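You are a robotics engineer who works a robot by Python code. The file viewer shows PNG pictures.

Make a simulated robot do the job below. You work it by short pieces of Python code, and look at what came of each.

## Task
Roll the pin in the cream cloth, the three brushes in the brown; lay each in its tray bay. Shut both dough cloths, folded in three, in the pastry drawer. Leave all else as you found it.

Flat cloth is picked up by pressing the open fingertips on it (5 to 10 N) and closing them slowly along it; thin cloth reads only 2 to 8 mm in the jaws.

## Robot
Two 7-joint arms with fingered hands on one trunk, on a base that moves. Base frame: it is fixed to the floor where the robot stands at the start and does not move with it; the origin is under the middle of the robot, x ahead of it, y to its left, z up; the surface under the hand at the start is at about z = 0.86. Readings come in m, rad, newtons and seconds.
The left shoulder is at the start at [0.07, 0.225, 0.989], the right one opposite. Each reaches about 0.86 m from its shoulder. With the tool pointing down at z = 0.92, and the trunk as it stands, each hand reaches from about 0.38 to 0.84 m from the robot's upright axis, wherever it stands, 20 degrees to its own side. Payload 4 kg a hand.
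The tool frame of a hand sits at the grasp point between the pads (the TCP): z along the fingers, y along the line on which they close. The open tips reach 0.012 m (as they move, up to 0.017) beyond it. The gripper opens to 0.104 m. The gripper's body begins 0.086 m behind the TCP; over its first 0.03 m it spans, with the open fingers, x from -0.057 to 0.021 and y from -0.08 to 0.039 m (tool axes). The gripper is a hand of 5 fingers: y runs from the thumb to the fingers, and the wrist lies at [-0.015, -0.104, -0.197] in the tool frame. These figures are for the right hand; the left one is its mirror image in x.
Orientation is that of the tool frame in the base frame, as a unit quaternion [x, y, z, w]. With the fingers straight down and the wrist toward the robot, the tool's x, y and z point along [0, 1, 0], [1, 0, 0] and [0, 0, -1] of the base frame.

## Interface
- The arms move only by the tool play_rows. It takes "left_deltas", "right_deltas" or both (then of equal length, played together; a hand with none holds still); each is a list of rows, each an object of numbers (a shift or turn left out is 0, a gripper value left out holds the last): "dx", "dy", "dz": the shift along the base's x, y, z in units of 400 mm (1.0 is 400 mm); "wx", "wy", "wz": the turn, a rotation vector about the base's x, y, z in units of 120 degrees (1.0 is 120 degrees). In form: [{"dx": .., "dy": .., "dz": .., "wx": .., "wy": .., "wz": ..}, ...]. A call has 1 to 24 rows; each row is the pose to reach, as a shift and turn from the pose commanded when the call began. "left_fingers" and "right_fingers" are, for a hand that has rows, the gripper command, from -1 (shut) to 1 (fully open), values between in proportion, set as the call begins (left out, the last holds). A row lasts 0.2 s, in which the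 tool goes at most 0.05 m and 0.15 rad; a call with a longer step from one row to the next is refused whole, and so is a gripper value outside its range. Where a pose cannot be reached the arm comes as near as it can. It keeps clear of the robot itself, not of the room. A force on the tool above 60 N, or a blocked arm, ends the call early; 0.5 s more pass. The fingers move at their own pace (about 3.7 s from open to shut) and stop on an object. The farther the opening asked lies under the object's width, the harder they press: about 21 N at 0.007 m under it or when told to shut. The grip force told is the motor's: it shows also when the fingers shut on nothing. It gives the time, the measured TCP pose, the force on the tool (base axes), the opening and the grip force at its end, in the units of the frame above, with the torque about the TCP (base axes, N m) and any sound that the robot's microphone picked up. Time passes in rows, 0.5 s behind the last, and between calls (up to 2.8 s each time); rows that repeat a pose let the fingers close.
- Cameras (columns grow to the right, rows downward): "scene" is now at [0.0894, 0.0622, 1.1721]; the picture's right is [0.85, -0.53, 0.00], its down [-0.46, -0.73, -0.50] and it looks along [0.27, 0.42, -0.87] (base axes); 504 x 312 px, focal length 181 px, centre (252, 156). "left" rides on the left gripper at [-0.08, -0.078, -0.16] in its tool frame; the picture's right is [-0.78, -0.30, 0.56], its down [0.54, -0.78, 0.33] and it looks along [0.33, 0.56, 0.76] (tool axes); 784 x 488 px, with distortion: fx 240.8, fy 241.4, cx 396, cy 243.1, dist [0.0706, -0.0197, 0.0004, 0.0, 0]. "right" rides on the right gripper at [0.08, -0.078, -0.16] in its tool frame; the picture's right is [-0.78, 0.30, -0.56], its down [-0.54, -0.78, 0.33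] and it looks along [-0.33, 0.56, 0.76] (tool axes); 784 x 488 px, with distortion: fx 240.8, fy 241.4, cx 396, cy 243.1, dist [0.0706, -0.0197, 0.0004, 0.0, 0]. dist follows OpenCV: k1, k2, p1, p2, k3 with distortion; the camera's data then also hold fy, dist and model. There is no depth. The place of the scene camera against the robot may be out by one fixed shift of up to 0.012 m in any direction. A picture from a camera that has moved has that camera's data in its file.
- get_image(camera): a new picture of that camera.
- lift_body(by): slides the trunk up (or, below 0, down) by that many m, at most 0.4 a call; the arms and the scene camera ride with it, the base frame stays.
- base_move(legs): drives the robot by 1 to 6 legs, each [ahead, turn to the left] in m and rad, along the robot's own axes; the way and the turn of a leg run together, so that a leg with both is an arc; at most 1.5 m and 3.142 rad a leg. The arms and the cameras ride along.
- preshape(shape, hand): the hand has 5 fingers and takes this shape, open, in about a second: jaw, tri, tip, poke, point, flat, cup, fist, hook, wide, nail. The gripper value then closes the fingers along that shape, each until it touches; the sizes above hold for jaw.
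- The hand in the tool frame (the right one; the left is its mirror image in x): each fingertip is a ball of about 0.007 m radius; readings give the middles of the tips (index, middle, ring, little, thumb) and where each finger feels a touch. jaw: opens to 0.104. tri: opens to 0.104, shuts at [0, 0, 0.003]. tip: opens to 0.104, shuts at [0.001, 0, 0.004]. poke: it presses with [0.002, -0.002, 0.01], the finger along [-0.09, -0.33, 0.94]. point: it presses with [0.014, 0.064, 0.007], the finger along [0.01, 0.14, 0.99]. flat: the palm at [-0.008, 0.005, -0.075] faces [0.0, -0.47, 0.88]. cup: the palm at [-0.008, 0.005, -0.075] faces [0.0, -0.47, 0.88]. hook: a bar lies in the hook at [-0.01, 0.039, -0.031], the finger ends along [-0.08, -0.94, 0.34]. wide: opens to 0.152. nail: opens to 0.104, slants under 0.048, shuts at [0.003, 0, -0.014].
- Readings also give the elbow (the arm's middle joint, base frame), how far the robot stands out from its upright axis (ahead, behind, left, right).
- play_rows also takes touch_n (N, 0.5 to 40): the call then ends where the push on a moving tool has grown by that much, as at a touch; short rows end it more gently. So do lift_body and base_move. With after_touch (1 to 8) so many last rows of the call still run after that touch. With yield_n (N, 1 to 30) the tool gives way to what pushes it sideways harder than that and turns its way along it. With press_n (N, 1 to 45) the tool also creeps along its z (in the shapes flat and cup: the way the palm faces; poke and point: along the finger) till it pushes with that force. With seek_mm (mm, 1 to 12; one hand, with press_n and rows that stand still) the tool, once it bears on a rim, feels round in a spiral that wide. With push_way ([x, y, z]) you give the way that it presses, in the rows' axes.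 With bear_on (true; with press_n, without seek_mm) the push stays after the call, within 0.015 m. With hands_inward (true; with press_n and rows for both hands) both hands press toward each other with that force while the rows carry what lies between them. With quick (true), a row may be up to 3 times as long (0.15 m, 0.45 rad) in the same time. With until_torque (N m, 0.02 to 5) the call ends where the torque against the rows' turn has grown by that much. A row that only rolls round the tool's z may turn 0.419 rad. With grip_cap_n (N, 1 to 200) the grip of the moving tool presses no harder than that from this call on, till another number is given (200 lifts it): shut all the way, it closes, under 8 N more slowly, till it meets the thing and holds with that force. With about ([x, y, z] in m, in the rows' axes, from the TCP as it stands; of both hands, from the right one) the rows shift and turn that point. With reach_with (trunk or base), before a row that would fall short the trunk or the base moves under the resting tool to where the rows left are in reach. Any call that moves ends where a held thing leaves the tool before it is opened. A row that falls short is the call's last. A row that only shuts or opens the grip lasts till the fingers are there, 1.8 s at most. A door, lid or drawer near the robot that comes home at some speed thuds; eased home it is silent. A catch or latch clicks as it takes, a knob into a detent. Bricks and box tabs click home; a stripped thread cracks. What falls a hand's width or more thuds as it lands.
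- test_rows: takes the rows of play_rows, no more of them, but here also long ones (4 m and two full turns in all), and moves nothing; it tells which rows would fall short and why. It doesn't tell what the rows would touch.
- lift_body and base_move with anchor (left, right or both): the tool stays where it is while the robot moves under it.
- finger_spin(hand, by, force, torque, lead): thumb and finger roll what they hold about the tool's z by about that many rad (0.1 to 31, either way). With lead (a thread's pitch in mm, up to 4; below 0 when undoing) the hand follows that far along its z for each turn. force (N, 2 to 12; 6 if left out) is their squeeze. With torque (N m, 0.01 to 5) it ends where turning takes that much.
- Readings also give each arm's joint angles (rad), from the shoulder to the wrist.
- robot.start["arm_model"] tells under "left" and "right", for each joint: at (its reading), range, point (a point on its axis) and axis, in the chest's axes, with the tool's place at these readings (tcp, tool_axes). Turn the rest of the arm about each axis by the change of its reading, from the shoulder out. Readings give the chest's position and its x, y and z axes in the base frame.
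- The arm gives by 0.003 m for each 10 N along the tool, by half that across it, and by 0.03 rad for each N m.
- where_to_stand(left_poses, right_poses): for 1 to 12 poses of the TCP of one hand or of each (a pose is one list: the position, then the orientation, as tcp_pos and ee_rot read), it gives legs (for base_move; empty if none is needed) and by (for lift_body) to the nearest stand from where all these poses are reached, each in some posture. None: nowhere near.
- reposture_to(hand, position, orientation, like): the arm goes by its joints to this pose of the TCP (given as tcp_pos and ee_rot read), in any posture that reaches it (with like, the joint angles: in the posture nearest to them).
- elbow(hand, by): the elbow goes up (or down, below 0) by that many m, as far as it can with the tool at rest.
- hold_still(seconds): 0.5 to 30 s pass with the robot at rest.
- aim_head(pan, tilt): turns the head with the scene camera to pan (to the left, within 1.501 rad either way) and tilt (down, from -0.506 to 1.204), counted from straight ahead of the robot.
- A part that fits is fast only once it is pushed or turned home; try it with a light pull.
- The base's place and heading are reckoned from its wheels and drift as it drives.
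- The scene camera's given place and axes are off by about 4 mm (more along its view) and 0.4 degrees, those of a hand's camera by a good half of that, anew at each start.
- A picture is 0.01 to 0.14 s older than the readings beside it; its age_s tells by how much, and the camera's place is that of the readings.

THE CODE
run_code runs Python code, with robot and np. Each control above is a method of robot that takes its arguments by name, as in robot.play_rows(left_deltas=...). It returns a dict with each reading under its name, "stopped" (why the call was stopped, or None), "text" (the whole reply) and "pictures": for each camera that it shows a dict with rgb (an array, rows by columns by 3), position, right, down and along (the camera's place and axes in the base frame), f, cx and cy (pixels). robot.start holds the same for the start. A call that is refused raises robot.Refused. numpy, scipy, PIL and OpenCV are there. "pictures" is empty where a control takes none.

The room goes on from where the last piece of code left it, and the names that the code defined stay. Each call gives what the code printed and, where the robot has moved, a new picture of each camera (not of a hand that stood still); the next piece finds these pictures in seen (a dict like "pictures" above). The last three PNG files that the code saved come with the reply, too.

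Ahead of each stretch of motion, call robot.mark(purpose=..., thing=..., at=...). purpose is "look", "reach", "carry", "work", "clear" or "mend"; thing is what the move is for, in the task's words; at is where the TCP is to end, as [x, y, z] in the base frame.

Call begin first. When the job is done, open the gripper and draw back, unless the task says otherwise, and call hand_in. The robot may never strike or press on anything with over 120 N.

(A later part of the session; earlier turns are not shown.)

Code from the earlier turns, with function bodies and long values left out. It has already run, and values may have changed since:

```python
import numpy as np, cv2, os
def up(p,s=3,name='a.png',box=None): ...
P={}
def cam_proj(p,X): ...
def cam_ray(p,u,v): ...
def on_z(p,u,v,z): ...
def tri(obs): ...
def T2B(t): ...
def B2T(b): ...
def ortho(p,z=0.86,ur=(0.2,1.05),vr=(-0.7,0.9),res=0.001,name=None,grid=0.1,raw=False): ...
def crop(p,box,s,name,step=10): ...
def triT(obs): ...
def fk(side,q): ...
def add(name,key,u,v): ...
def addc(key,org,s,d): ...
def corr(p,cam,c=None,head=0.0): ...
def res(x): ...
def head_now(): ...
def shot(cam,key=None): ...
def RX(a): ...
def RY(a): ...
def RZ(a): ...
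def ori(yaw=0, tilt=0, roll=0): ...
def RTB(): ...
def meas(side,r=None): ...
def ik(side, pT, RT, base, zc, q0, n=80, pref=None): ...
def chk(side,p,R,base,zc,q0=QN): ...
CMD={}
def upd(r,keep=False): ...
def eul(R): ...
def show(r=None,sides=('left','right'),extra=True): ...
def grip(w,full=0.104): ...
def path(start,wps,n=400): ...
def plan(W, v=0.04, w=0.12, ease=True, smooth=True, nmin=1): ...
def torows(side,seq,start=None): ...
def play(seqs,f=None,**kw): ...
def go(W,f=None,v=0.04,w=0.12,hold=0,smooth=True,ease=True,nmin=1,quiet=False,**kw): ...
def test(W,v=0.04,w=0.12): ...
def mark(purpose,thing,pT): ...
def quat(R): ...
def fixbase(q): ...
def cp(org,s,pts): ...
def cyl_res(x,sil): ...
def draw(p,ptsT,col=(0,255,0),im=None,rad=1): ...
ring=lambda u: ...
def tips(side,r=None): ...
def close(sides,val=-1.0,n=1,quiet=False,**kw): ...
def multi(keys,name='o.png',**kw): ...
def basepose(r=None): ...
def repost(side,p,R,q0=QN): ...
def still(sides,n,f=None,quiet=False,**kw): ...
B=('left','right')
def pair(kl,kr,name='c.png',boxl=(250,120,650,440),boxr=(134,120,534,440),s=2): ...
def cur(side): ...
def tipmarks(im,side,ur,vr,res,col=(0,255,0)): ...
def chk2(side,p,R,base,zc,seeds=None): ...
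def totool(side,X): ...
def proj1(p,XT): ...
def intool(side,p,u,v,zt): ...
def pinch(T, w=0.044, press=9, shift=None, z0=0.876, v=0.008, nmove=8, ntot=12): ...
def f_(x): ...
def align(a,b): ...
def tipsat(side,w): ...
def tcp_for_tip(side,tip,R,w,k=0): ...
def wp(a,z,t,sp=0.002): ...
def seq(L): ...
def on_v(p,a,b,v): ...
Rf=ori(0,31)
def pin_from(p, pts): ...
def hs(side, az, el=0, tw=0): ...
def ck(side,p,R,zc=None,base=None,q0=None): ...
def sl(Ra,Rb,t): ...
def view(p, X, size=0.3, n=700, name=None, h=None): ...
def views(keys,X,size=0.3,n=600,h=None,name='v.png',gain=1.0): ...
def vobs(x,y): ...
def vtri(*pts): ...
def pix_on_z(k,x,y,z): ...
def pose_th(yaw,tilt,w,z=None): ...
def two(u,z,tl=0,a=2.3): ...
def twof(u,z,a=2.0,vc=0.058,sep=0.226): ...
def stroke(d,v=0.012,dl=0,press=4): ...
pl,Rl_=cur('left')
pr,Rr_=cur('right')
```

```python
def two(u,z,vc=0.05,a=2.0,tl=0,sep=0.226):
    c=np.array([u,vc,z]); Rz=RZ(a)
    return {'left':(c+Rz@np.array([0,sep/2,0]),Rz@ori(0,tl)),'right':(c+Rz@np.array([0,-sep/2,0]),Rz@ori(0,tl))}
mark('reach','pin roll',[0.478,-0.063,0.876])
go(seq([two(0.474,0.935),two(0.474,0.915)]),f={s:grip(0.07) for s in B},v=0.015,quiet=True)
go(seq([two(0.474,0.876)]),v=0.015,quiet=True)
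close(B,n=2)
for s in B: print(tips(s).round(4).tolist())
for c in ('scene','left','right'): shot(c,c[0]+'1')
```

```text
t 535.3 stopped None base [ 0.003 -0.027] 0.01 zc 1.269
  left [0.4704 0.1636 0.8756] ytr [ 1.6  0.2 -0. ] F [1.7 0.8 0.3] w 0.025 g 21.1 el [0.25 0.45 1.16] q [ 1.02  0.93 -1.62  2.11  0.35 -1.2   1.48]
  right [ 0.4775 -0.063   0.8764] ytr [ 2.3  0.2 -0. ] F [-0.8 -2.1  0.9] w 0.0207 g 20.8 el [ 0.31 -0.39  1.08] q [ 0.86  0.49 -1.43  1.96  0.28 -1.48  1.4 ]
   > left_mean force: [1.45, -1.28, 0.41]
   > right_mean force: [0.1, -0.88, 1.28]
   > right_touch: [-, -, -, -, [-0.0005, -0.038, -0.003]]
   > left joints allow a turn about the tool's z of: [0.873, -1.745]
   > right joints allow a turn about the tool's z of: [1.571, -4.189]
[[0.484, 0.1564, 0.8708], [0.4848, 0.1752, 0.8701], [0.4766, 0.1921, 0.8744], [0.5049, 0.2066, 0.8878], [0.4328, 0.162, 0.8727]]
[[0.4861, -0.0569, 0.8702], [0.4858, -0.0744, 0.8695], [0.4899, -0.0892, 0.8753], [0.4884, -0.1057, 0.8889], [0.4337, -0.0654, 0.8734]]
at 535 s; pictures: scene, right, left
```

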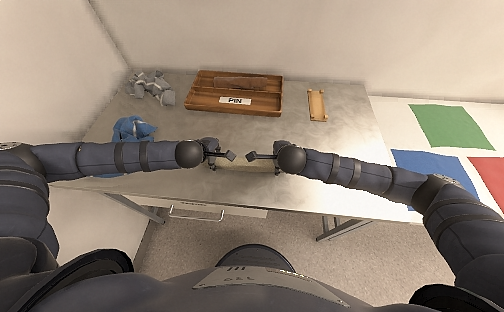

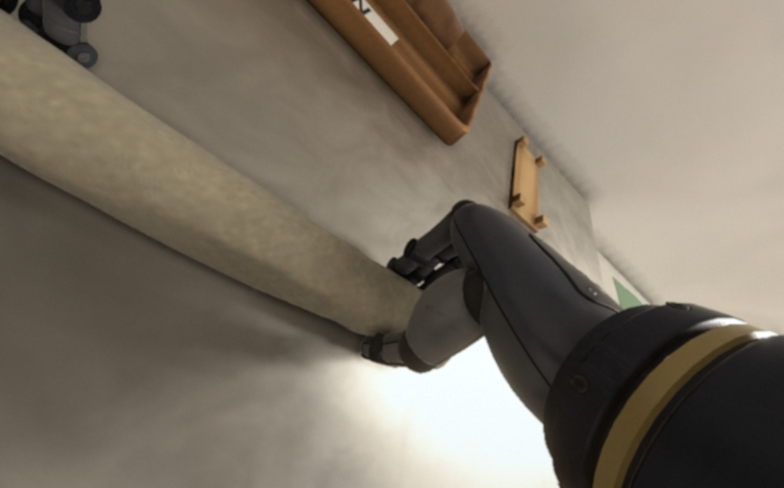

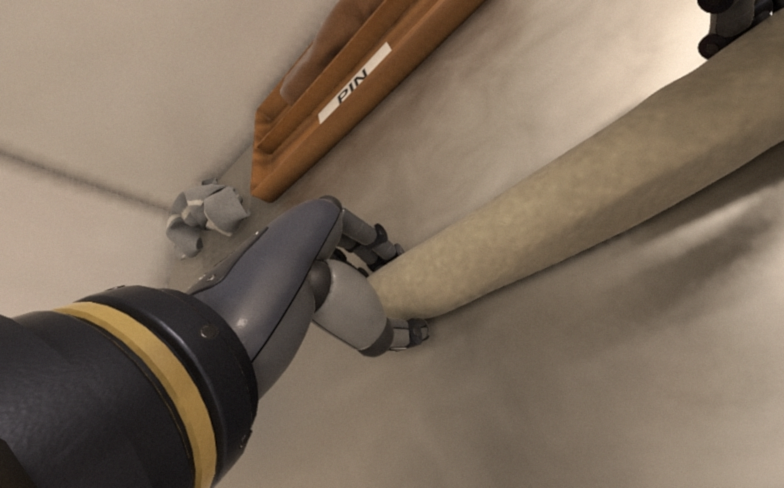

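```python
mark('carry','pin roll',[0.805,0.03,0.884])
go(seq([two(0.478,0.91),two(0.54,0.955,vc=0.09),two(0.62,0.96,vc=0.135)]),v=0.03,quiet=True)
r=upd(robot.base_move(legs=[[0.14,0]])); upd(robot.hold_still(seconds=0.5)); CMD.clear(); show()
for s in B: print(tips(s).round(4).tolist())
for c in ('scene','left','right'): shot(c,c[0]+'1')
multi(['s1'],z=0.888,ur=(0.6,1.05),vr=(-0.2,0.8),res=0.0008,grid=0.05,name='o.png');
```

```text
t 543.8 stopped None base [ 0.15  -0.025] 0.012 zc 1.2687
  left [0.7574 0.2507 0.9592] ytr [ 1.9 -0.5 -0.5] F [ 0.3 -1.  -2. ] w 0.0179 g 20.8 el [0.42 0.46 1.21] q [ 1.26  0.94 -1.49  1.69  0.86 -1.    0.97]
  right [0.7661 0.0247 0.9576] ytr [ 2.2 -0.3  0.1] F [-0.2 -0.7 -1.6] w 0.0172 g 20.2 el [ 0.52 -0.27  1.13] q [ 1.12  0.13 -1.28  1.37  0.51 -1.39  1.13]
   > left_mean force: [0.54, -0.03, -1.98]
   > left_touch: [-, [0.0142, 0.0069, 0.0019], -, -, [0.0003, -0.0328, -0.0052]]
   > right_mean force: [0.48, -0.87, -1.2]
   > right_touch: [-, -, -, -, [-0.0004, -0.038, -0.0031]]
[[0.7706, 0.2477, 0.9537], [0.7695, 0.2642, 0.9526], [0.7635, 0.2792, 0.9577], [0.7732, 0.2931, 0.9718], [0.7189, 0.249, 0.9559]]
[[0.7734, 0.0323, 0.9515], [0.773, 0.0121, 0.951], [0.7774, -0.0028, 0.9559], [0.777, -0.0181, 0.97], [0.7223, 0.0224, 0.9549]]
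at 544 s; pictures: scene, right, left, o.png
```

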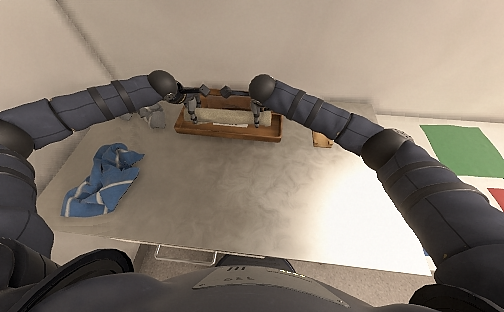

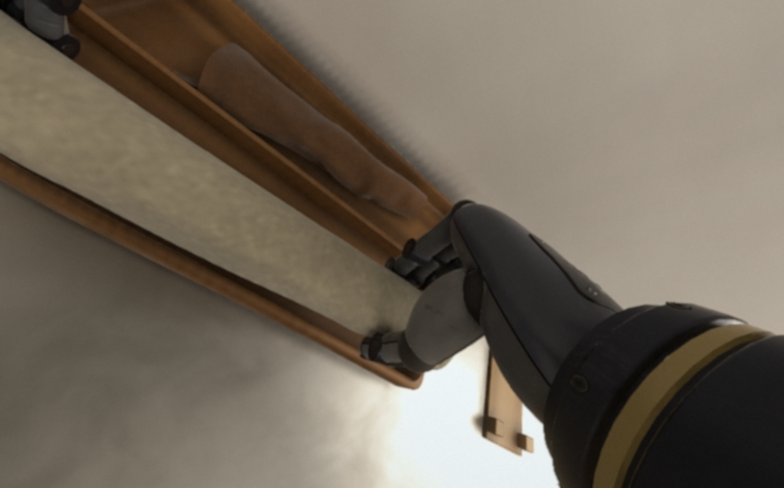

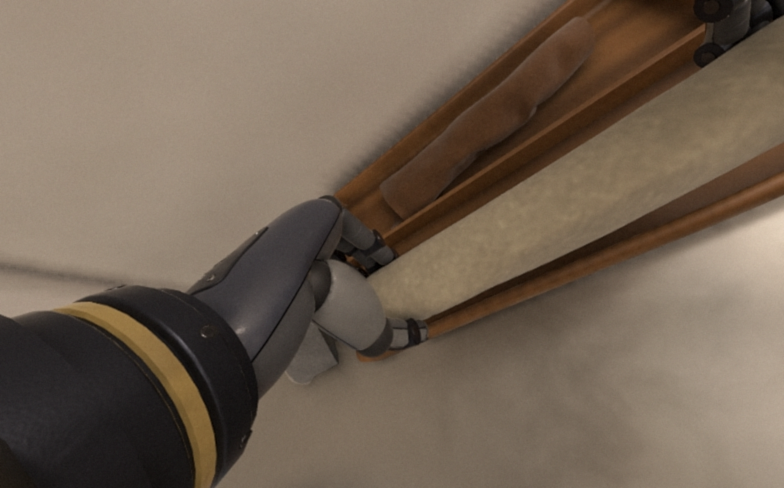

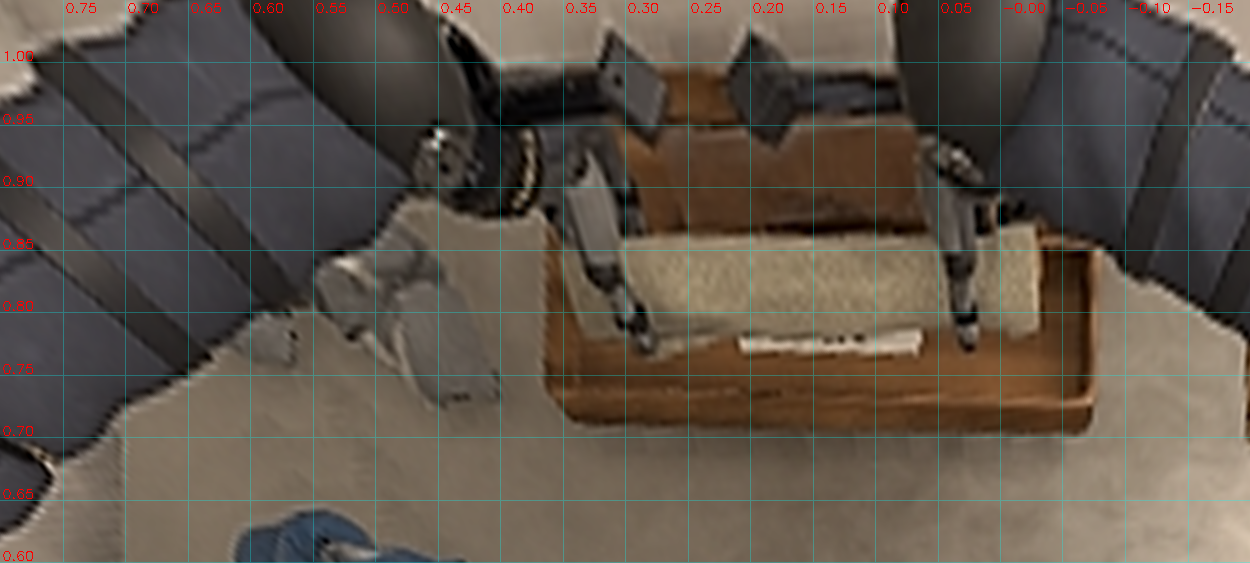

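```python
go(seq([two(0.79,0.935,vc=0.145,a=1.0),two(0.797,0.905,vc=0.145,a=1.0),two(0.806,0.888,vc=0.145,a=1.0)]),v=0.018,quiet=True)
r=go(seq([two(0.807,0.883,vc=0.145,a=1.0)]),v=0.004,hold=2)
for s in B: print(tips(s).round(4).tolist())
for c in ('scene','left','right'): shot(c,c[0]+'1')
```

```text
t 547.1 stopped None base [ 0.15  -0.025] 0.012 zc 1.2688
  left [0.8052 0.258  0.8833] ytr [ 1.   0.2 -0. ] F [1.6 2.6 0.2] w 0.0175 g 21.0 el [0.44 0.42 1.17] q [ 1.15  0.78 -1.49  1.36  0.82 -0.81  0.87]
  right [0.8087 0.0319 0.8833] ytr [ 0.9 -0.1  0.1] F [ 0.9 -2.4 -0.1] w 0.0172 g 21.5 el [ 0.51 -0.23  1.11] q [ 1.06  0.   -1.3   0.99  0.45 -1.14  1.08]
   > left_mean force: [0.91, 2.99, 0.31]
   > left_touch: [-, [0.0134, 0.0062, 0.0021], -, -, [-0.0002, -0.0332, -0.0055]]
   > right_mean force: [1.28, -2.7, -0.55]
   > right_touch: [-, -, -, -, [-0.0002, -0.0386, -0.0035]]
   > left joints allow a turn about the tool's z of: [1.396, -1.745]
   > right joints allow a turn about the tool's z of: [0.698, -1.396]
[[0.8169, 0.2556, 0.8769], [0.8175, 0.2714, 0.8769], [0.8116, 0.2864, 0.8821], [0.8215, 0.3001, 0.8964], [0.7667, 0.2569, 0.8796]]
[[0.8161, 0.0393, 0.8772], [0.8153, 0.0192, 0.8767], [0.8193, 0.0041, 0.8816], [0.8185, -0.0111, 0.8957], [0.7654, 0.0324, 0.8804]]
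at 547 s; pictures: scene, right, left
```

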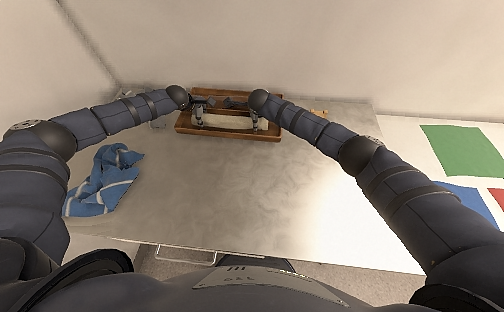

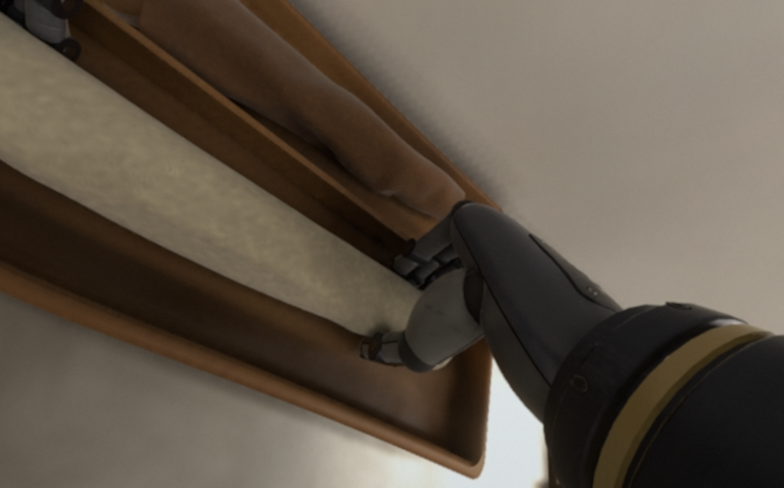

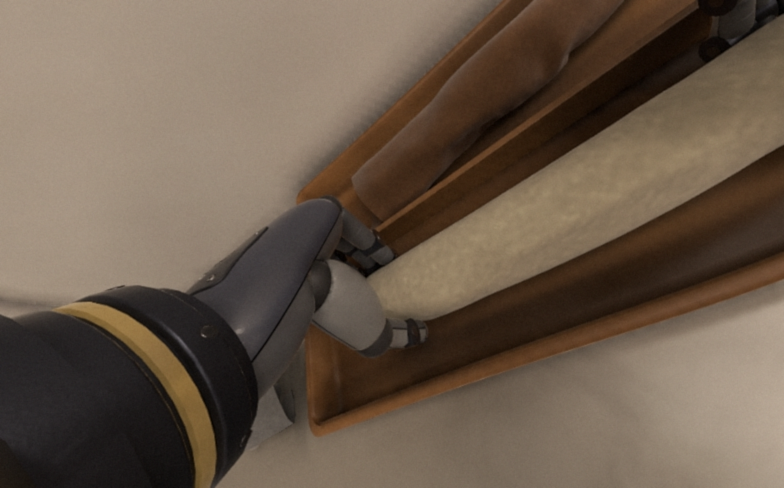

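```python
mark('clear','pin roll',[0.72,-0.05,1.0])
rows=[two(0.807-0.009*min(1,max(0,(i-2)/6)),0.8822,vc=0.145,a=1.0) for i in range(11)]
play(seq(rows),{s:grip(0.068) for s in B})
for s in B: print(tips(s).round(4).tolist())
a=two(0.798,0.93,vc=0.145,a=1.0)
go({'left':[a['left'],([0.76,0.34,1.0],ori(0,0))],'right':[a['right'],([0.70,-0.08,1.0],ori(10,5))]},v=0.03)
for c in ('scene','left','right'): shot(c,c[0]+'1')
multi(['s1'],z=0.885,ur=(0.55,1.05),vr=(-0.2,0.8),res=0.0008,grid=0.05,name='o.png');
```

```text
[[0.8371, 0.2527, 0.8776], [0.8374, 0.2691, 0.879], [0.8368, 0.2839, 0.8816], [0.8359, 0.299, 0.8941], [0.7557, 0.2571, 0.8798]]
[[0.8415, 0.0393, 0.8784], [0.8425, 0.0224, 0.8784], [0.8442, 0.0048, 0.8828], [0.8414, -0.0087, 0.8942], [0.7585, 0.0322, 0.88]]
t 552.1 stopped None base [ 0.15  -0.025] 0.012 zc 1.2681
  left [0.7585 0.3403 0.9998] ytr [-0.1  0.2 -0. ] F [ 1.2  0.4 -0.8] w 0.0667 g 0.1 el [0.37 0.49 1.23] q [ 1.33  1.1  -1.46  1.63  1.08 -0.92  0.66]
  right [ 0.6987 -0.0806  1.    ] ytr [9.6 5.2 0.2] F [-0.2  0.8  0.7] w 0.0683 g 0.1 el [ 0.48 -0.4   1.13] q [ 1.06  0.56 -1.23  1.95  0.53 -1.43  1.1 ]
   > left joints allow a turn about the tool's z of: [1.92, -2.618]
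   > right joints allow a turn about the tool's z of: [1.92, -3.84]
at 552 s; pictures: scene, right, left, o.png
```

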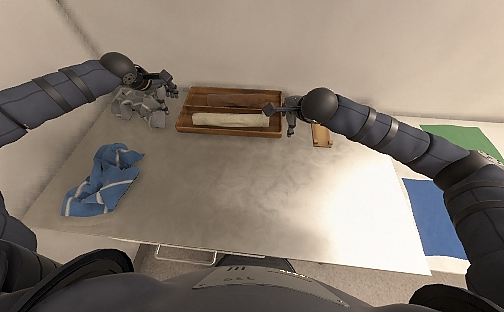

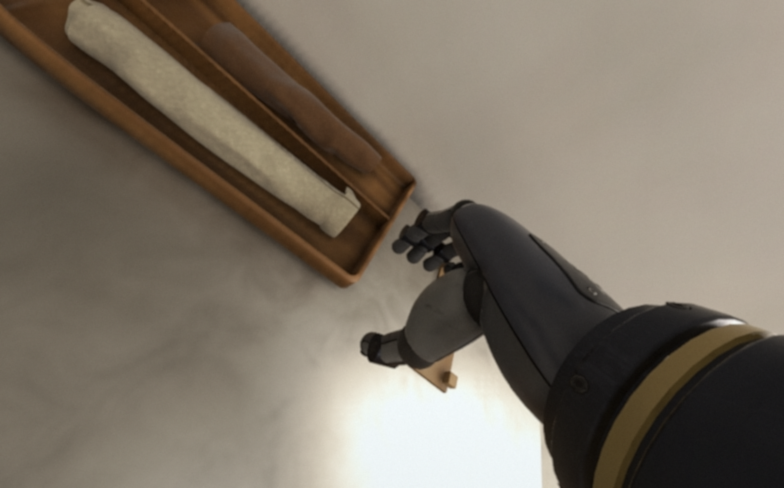

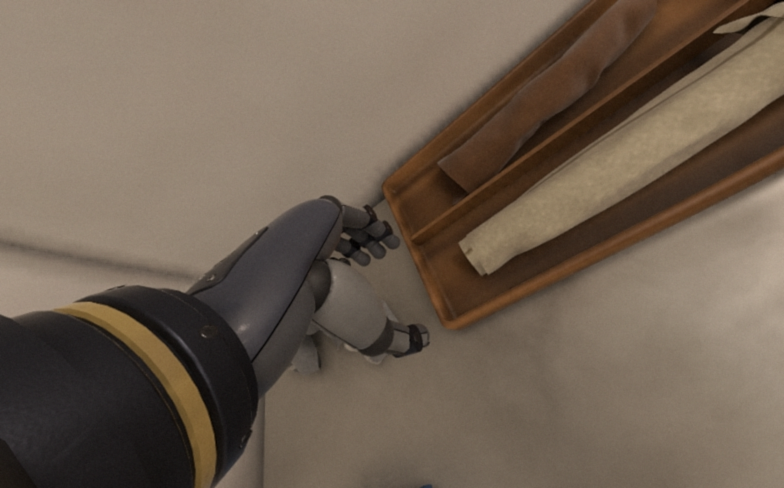

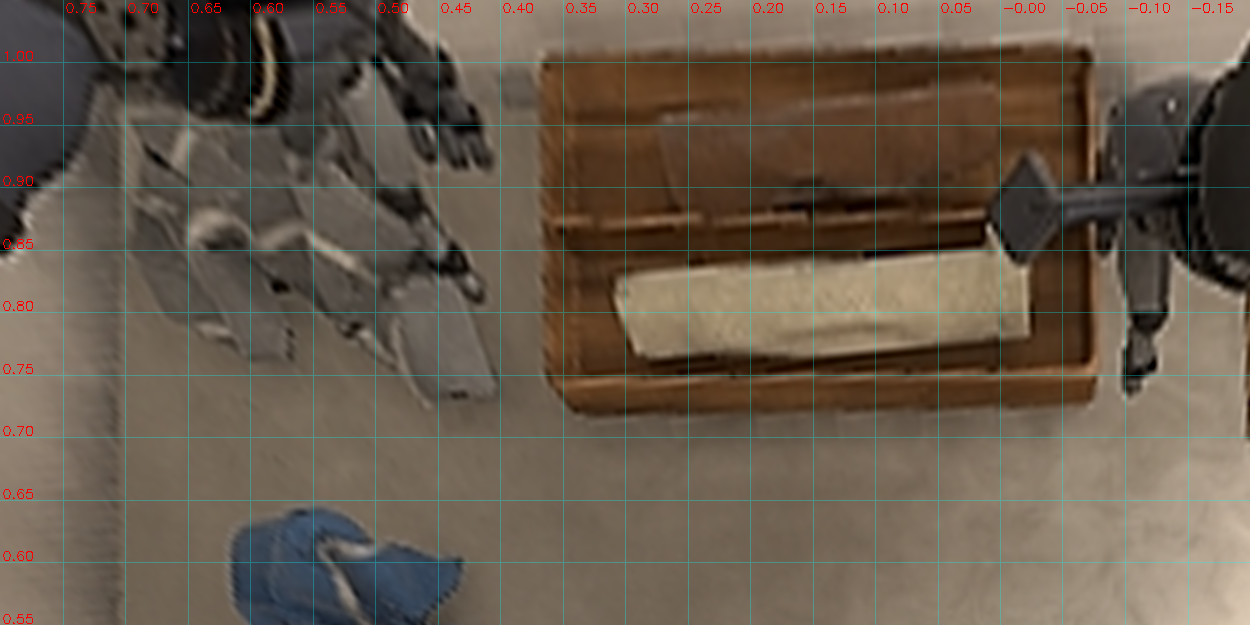

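```python
views(['l1','r1'],[0.81,0.14,0.88],size=0.45,h=0.3,n=760,name='v.png',gain=1.5);
views(['s1','l1'],[0.84,0.54,0.88],size=0.36,h=0.3,n=760,name='v2.png',gain=1.5);
```

```text
at 552 s; pictures: v.png, v2.png
```

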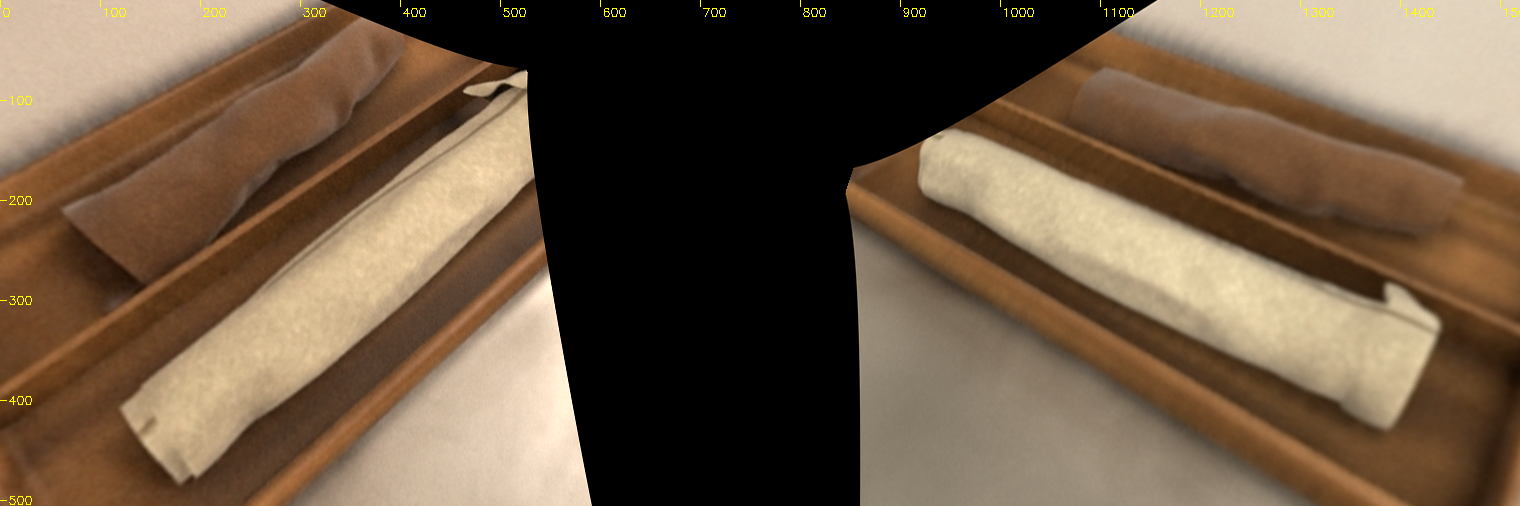

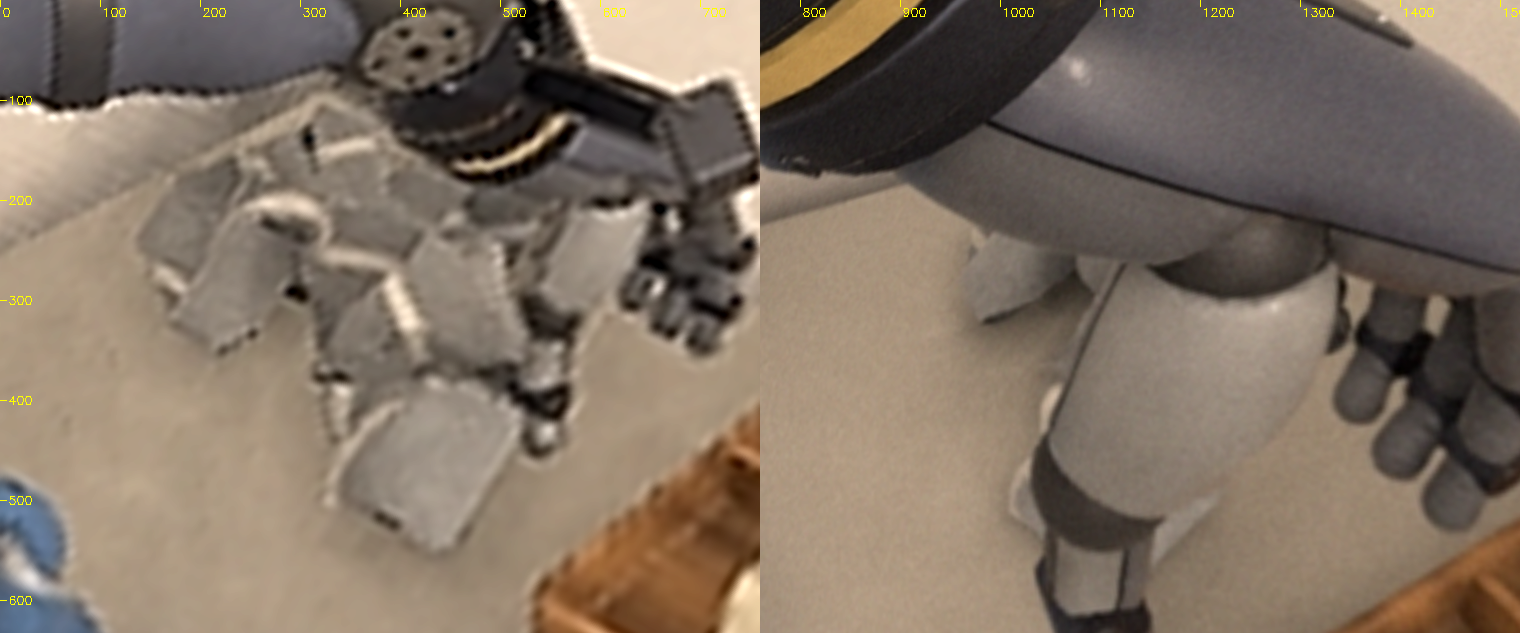

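```python
shot('left','l0'); shot('scene','s0')
mark('reach','grey dough cloth',[0.77,0.44,0.88])
ck('left',[0.71,0.50,0.98],ori(15,10))
go({'left':[([0.71,0.50,0.98],ori(15,10))]},f={'left':grip(0.05)},v=0.035)
upd(robot.aim_head(pan=0.6,tilt=0.8))
for c in ('scene','left','right'): shot(c,c[0]+'1')
views(['s1','l1'],[0.80,0.50,0.88],size=0.36,h=0.32,n=760,name='v2.png',gain=1.5);
```

```text
left [0.71 0.5  0.98] q [ 0.83  1.4  -1.06  1.64  0.87 -0.67  0.8 ] err 0.0 0.0 el [0.27 0.52 1.23] m 0.87
t 553.8 stopped None base [ 0.15  -0.025] 0.012 zc 1.2681
  left [0.7103 0.5001 0.9801] ytr [15.  10.2  0.1] F [ 1.3 -1.3  1.1] w 0.0499 g 0.1 el [0.28 0.53 1.24] q [ 1.14  1.42 -1.43  1.64  0.86 -0.63  0.87]
   > left joints allow a turn about the tool's z of: [0.175, -2.967]
at 555 s; pictures: scene, left, v2.png
```

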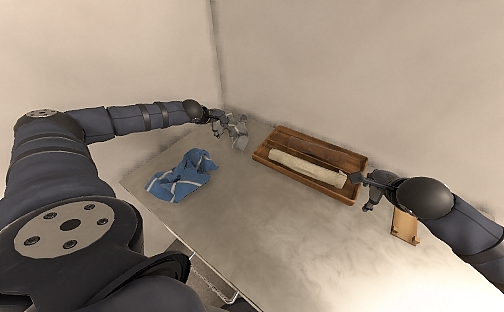

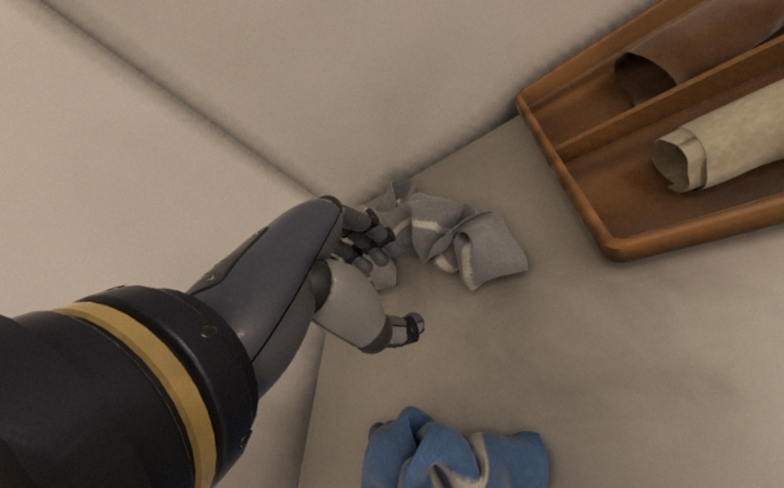

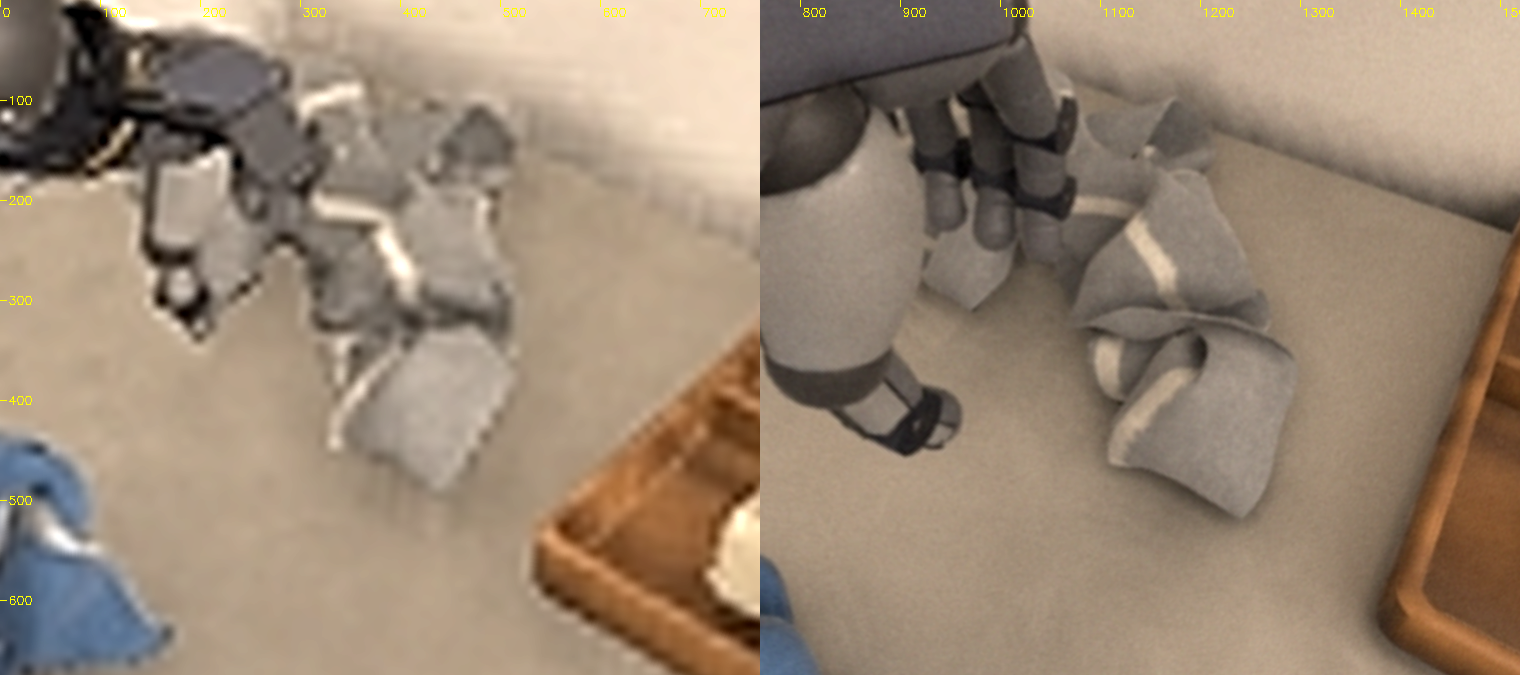

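```python
print('corner',vtri((442,490),(1243,517)))
print('stripe end',vtri((335,445),(1113,455)))
print('right top',vtri((515,372),(1296,362)))
print('loop top',vtri((425,335),(1195,335)))
print('stripe top',vtri((400,350),(1185,372)))
print('other corner',vtri((200,340),(972,310)))
```

```text
corner (array([0.7501, 0.4189, 0.868 ]), array([0. , 0.1]))
stripe end (array([0.7526, 0.4851, 0.8525]), array([0.1, 0.4]))
right top (array([0.8155, 0.4296, 0.8901]), array([0.3, 1.4]))
loop top (array([0.802 , 0.4728, 0.8957]), array([0.2, 0.7]))
stripe top (array([0.77  , 0.4606, 0.9135]), array([0.1, 0.6]))
other corner (array([0.8499, 0.683 , 0.7446]), array([0.1, 0.2]))
at 555 s; pictures: none, as the robot has not moved
```

```python
d=np.array([np.cos(np.radians(38)),np.sin(np.radians(38))]); c=np.array([0.750,0.419])
pt=c+0.010*d; Rp=ori(38,0)
ck('left',[*pt,0.875],Rp)
mark('reach','grey dough cloth',[*pt,0.873])
go({'left':[([*pt,0.92],Rp),([*pt,0.895],Rp)]},f={'left':grip(0.028)},v=0.025,quiet=True)
shot('left','l2')
pinch({'left':(pt,Rp)},w=0.028,press=8,nmove=5,ntot=9)
shot('left','l1'); print(tips('left').round(4))
views(['l2','l1'],[0.76,0.43,0.875],size=0.16,n=600,name='v2.png',gain=1.6);
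```

```text
left [0.758 0.425 0.875] q [ 0.83  0.94 -1.04  1.38  0.57 -1.1   1.21] err 0.0 0.0 el [0.37 0.46 1.13] m 0.91
left pressed z 0.873 F 7.2
t 562.2 stopped None base [ 0.15  -0.025] 0.012 zc 1.2693
  left [0.7656 0.43   0.8731] ytr [37.7  0.1 -0.1] F [ 1.  -1.3  6.8] w 0.0 g 21.4 el [0.39 0.46 1.18] q [ 1.08  0.96 -1.44  1.32  0.69 -0.98  1.34]
   > left_mean force: [1.59, -1.57, 7.18]
   > right_mean force: [-0.94, 1.25, 1.35]
   > left joints allow a turn about the tool's z of: [0.698, -1.396]
[[0.7745 0.4257 0.8686]
 [0.761  0.44   0.8702]
 [0.7476 0.4508 0.8727]
 [0.7396 0.4643 0.8847]
 [0.762  0.4268 0.8711]]
at 562 s; pictures: scene, left, v2.png
```

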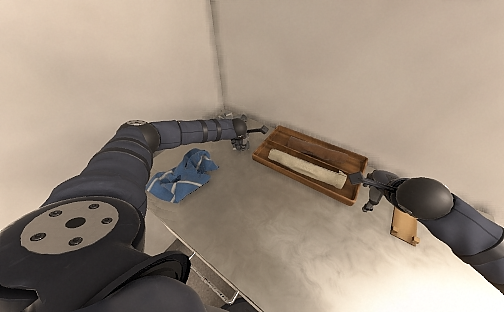

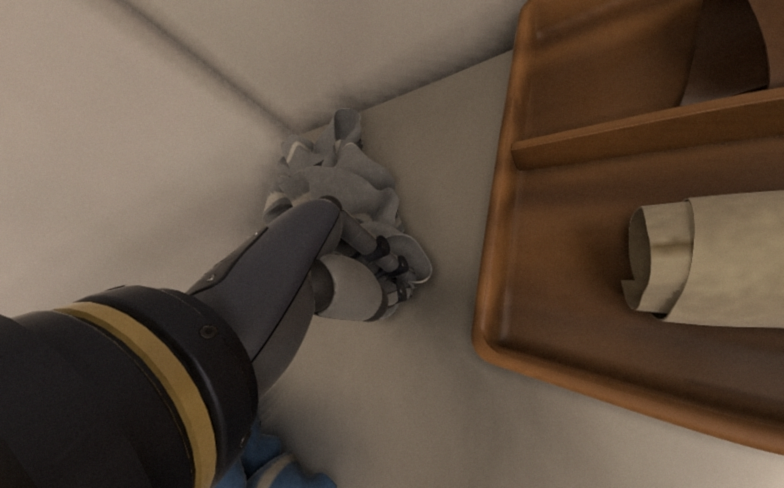

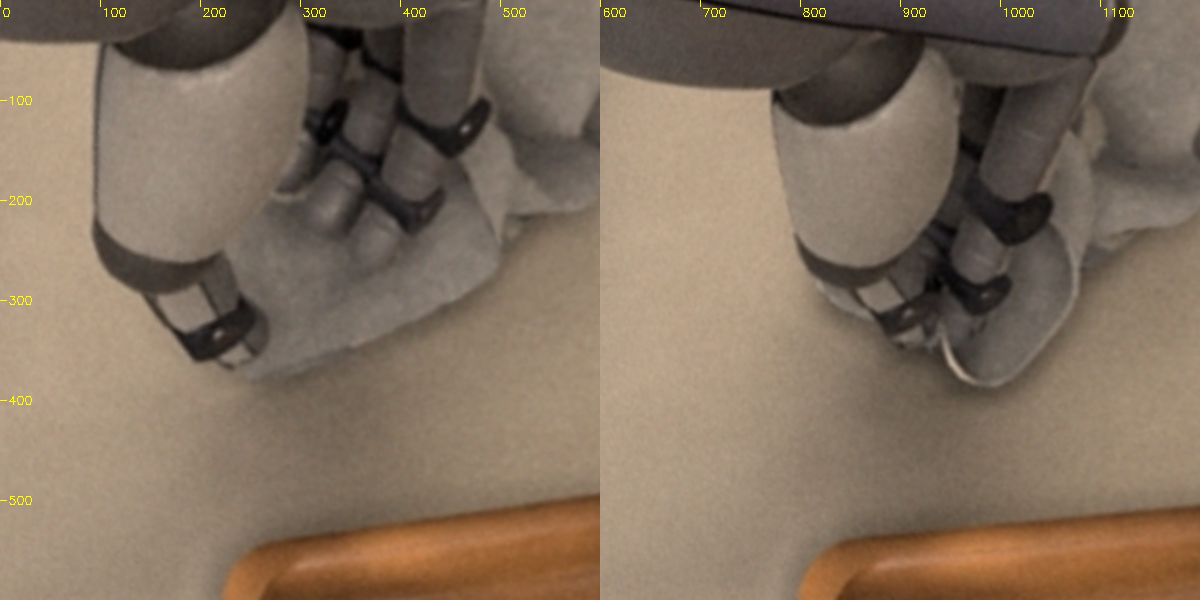

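```python
mark('carry','grey dough cloth',[0.74,0.12,1.44])
W={'left':[([0.766,0.432,0.92],ori(38,0)),([0.77,0.45,1.15],ori(25,20)),([0.77,0.45,1.36],ori(5,45))],
   'right':[([0.70,-0.085,1.0],ori(10,5)),([0.69,-0.12,1.02],sl(ori(10,5),hs('right',70),0.4)),([0.68,-0.16,1.05],hs('right',70))]}
r=test(W)
go(W,f={'right':grip(0.04)},v=0.035)
upd(robot.aim_head(pan=0.45,tilt=0.55))
for c in ('scene','left','right'): shot(c,c[0]+'1')
views(['s1','r1'],[0.77,0.45,1.12],size=0.4,h=0.6,n=500,name='v2.png',gain=1.3);
```

```text
TEST 17 every row is in reach
left fingertips at the last pose, as now bent (base frame): [[0.591, 0.671, 1.354], [0.58, 0.687, 1.354], [0.571, 0.7, 1.354], [0.558, 0.712, 1.364], [0.581, 0.675, 1.349]]
right fingertips at the last pose, as now bent (base frame): [[0.737, 0.073, 1.056], [0.738, 0.073, 1.039], [0.737, 0.069, 1.022], [0.736, 0.057, 1.008], [0.654, 0.074, 1.05]]
t 567.0 stopped None base [ 0.15  -0.025] 0.012 zc 1.2725
  left [0.7695 0.4505 1.3554] ytr [ 5.1 45.1 -0. ] F [ 2.4 -1.6 -1. ] w 0.0 g 21.2 el [0.29 0.52 1.28] q [ 1.52  1.39 -1.04  1.74  0.97 -0.74  0.6 ]
  right [ 0.681  -0.1594  1.0495] ytr [-20.    0.4  90.1] F [1.1 2.  0.6] w 0.0394 g 0.1 el [ 0.25 -0.47  1.03] q [ 0.04  0.77 -0.42  1.98  0.44 -0.06  1.83]
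   > left joints allow a turn about the tool's z of: [2.967, -2.793]
   > right joints allow a turn about the tool's z of: [3.142, -6.283]
at 569 s; pictures: scene, right, left, v2.png
```

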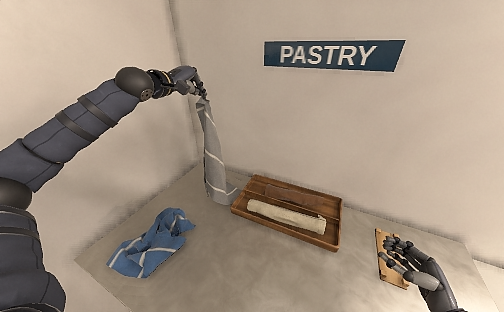

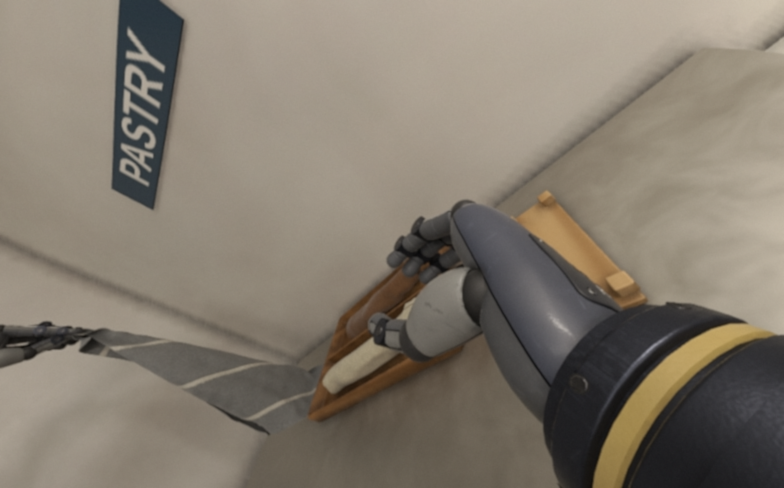

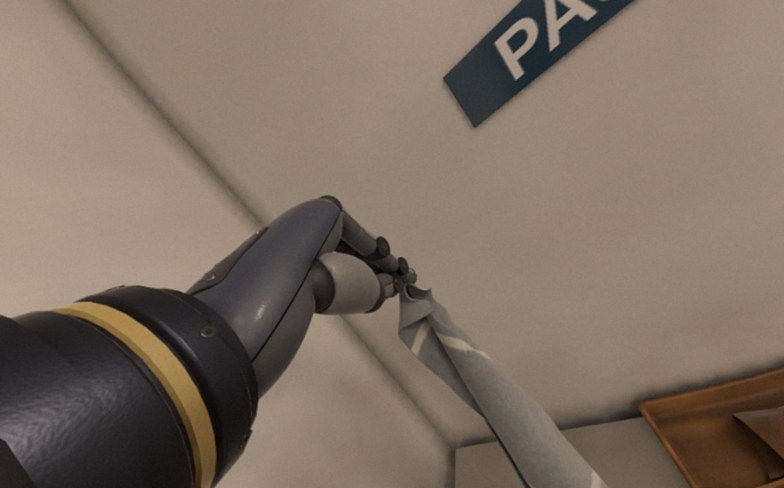

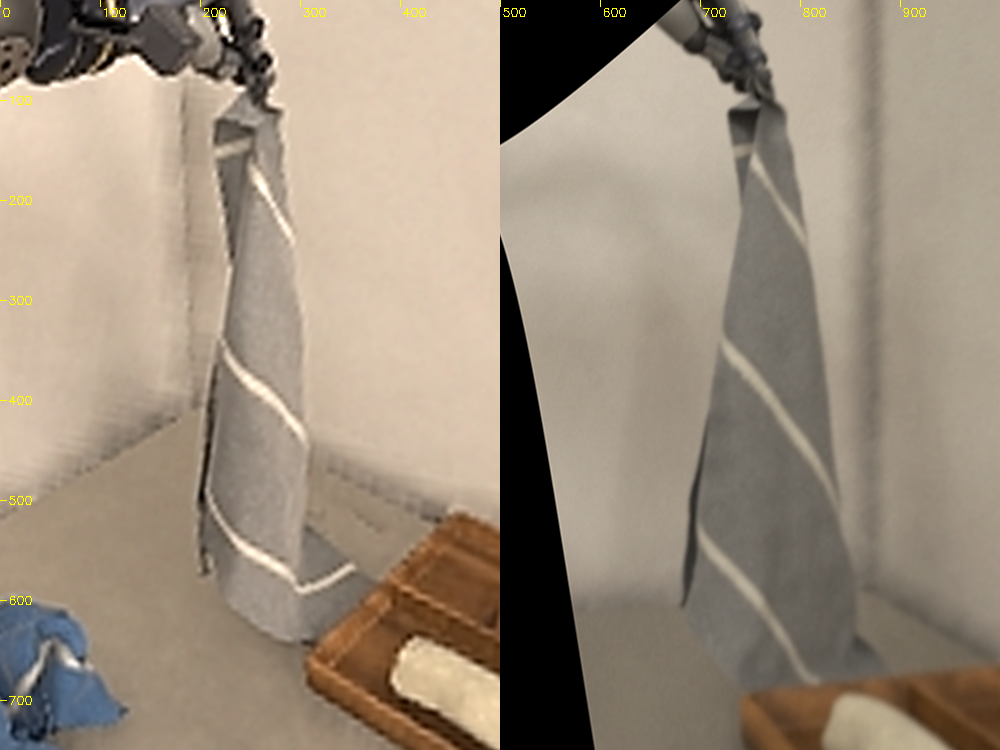

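```python
mark('carry','grey dough cloth',[0.56,0.10,1.52])
upd(robot.lift_body(by=0.16)); upd(robot.base_move(legs=[[-0.15,0]])); upd(robot.hold_still(seconds=0.5)); CMD.clear(); show()
W={'left':[([0.58,0.28,1.53],ori(-10,50)),([0.56,0.10,1.52],ori(-25,52))],'right':[([0.53,-0.17,1.2],hs('right',70)),([0.52,-0.15,1.17],hs('right',72))]}
go(W,v=0.035,hold=3)
upd(robot.aim_head(pan=0.15,tilt=0.65))
for c in ('scene','left','right'): shot(c,c[0]+'1')
views(['s1','l1','r1'],[0.56,0.10,1.22],size=0.4,h=0.66,n=450,name='v2.png',gain=1.3);
```

```text
t 574.2 stopped None base [-0.004 -0.03 ] 0.014 zc 1.4285
  left [0.6176 0.4498 1.5148] ytr [ 5.1 44.9 -0. ] F [ 0.8 -0.1 -0.8] w 0.0 g 21.0 el [0.14 0.52 1.44] q [ 1.6   1.39 -1.13  1.73  0.98 -0.74  0.6 ]
  right [ 0.5293 -0.1601  1.2096] ytr [-20.1   0.2  90. ] F [0.8 2.9 0.3] w 0.0394 g 0.0 el [ 0.1  -0.48  1.19] q [ 0.04  0.78 -0.42  2.    0.33 -0.07  1.95]
   > left_mean force: [1.64, 0.23, -0.67]
   > right_mean force: [-0.29, 3.25, -0.04]
t 577.4 stopped None base [-0.004 -0.03 ] 0.014 zc 1.4269
  left [0.5603 0.1    1.5199] ytr [-25.2  51.9   0.2] F [ 1.1 -3.2 -1.6] w 0.0 g 21.2 el [0.26 0.47 1.44] q [ 1.58  1.   -1.1   2.18  0.66 -0.87  1.04]
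  right [ 0.5195 -0.15    1.1698] ytr [-17.9   0.2  90.1] F [ 1.3  2.2 -0.6] w 0.0394 g 0.1 el [ 0.1  -0.47  1.18] q [ 0.03  0.76 -0.49  1.91  0.32  0.04  1.92]
   > left_mean force: [1.9, -2.33, -1.15]
   > right_mean force: [0.27, 2.0, -0.35]
   > left joints allow a turn about the tool's z of: [0.524, -2.094]
   > right joints allow a turn about the tool's z of: [3.316, -6.283]
at 579 s; pictures: scene, right, left, v2.png
```

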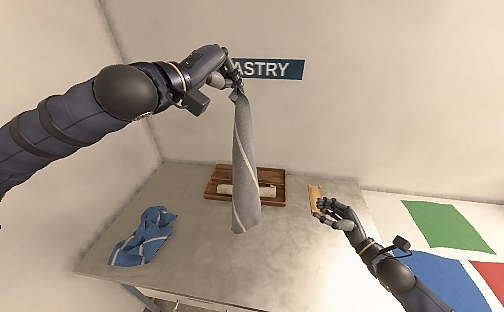

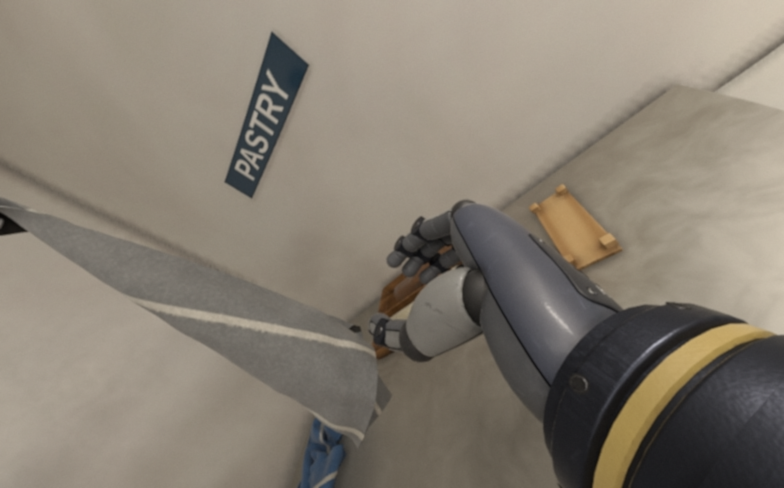

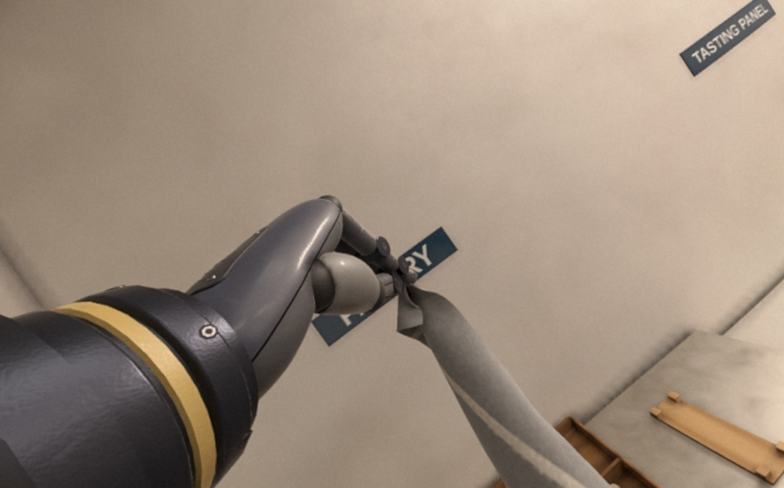

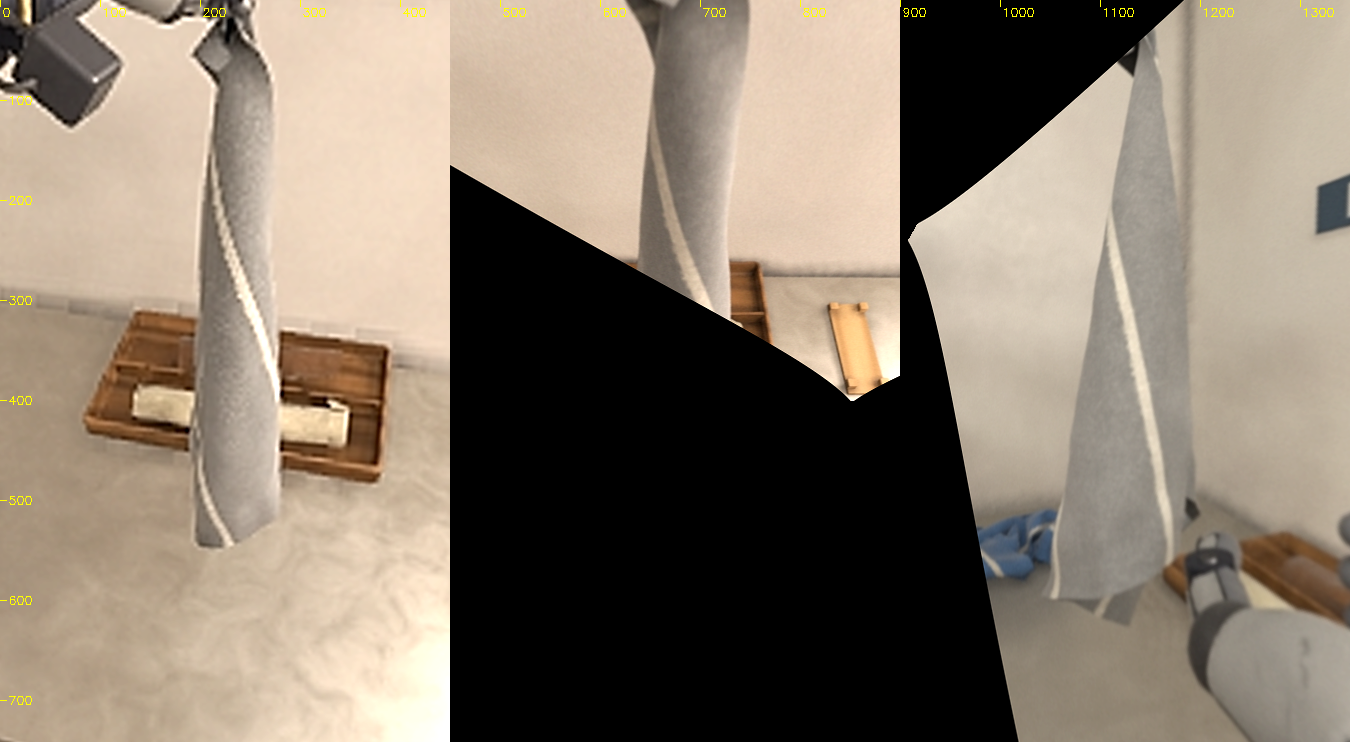

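```python
views(['s1','r1'],[0.56,0.10,1.10],size=0.24,h=0.32,n=600,name='v2.png',gain=1.4);
print(B2T(np.array(P['r1']['position'])),B2T(np.array(P['s1']['position'])))
crop(P['l1'],(360,250,520,420),5,'c.png',step=20);
```

```text
[ 0.3986 -0.2806  1.2498] [ 0.146  -0.0011  1.6403]
at 579 s; pictures: v2.png, c.png
```

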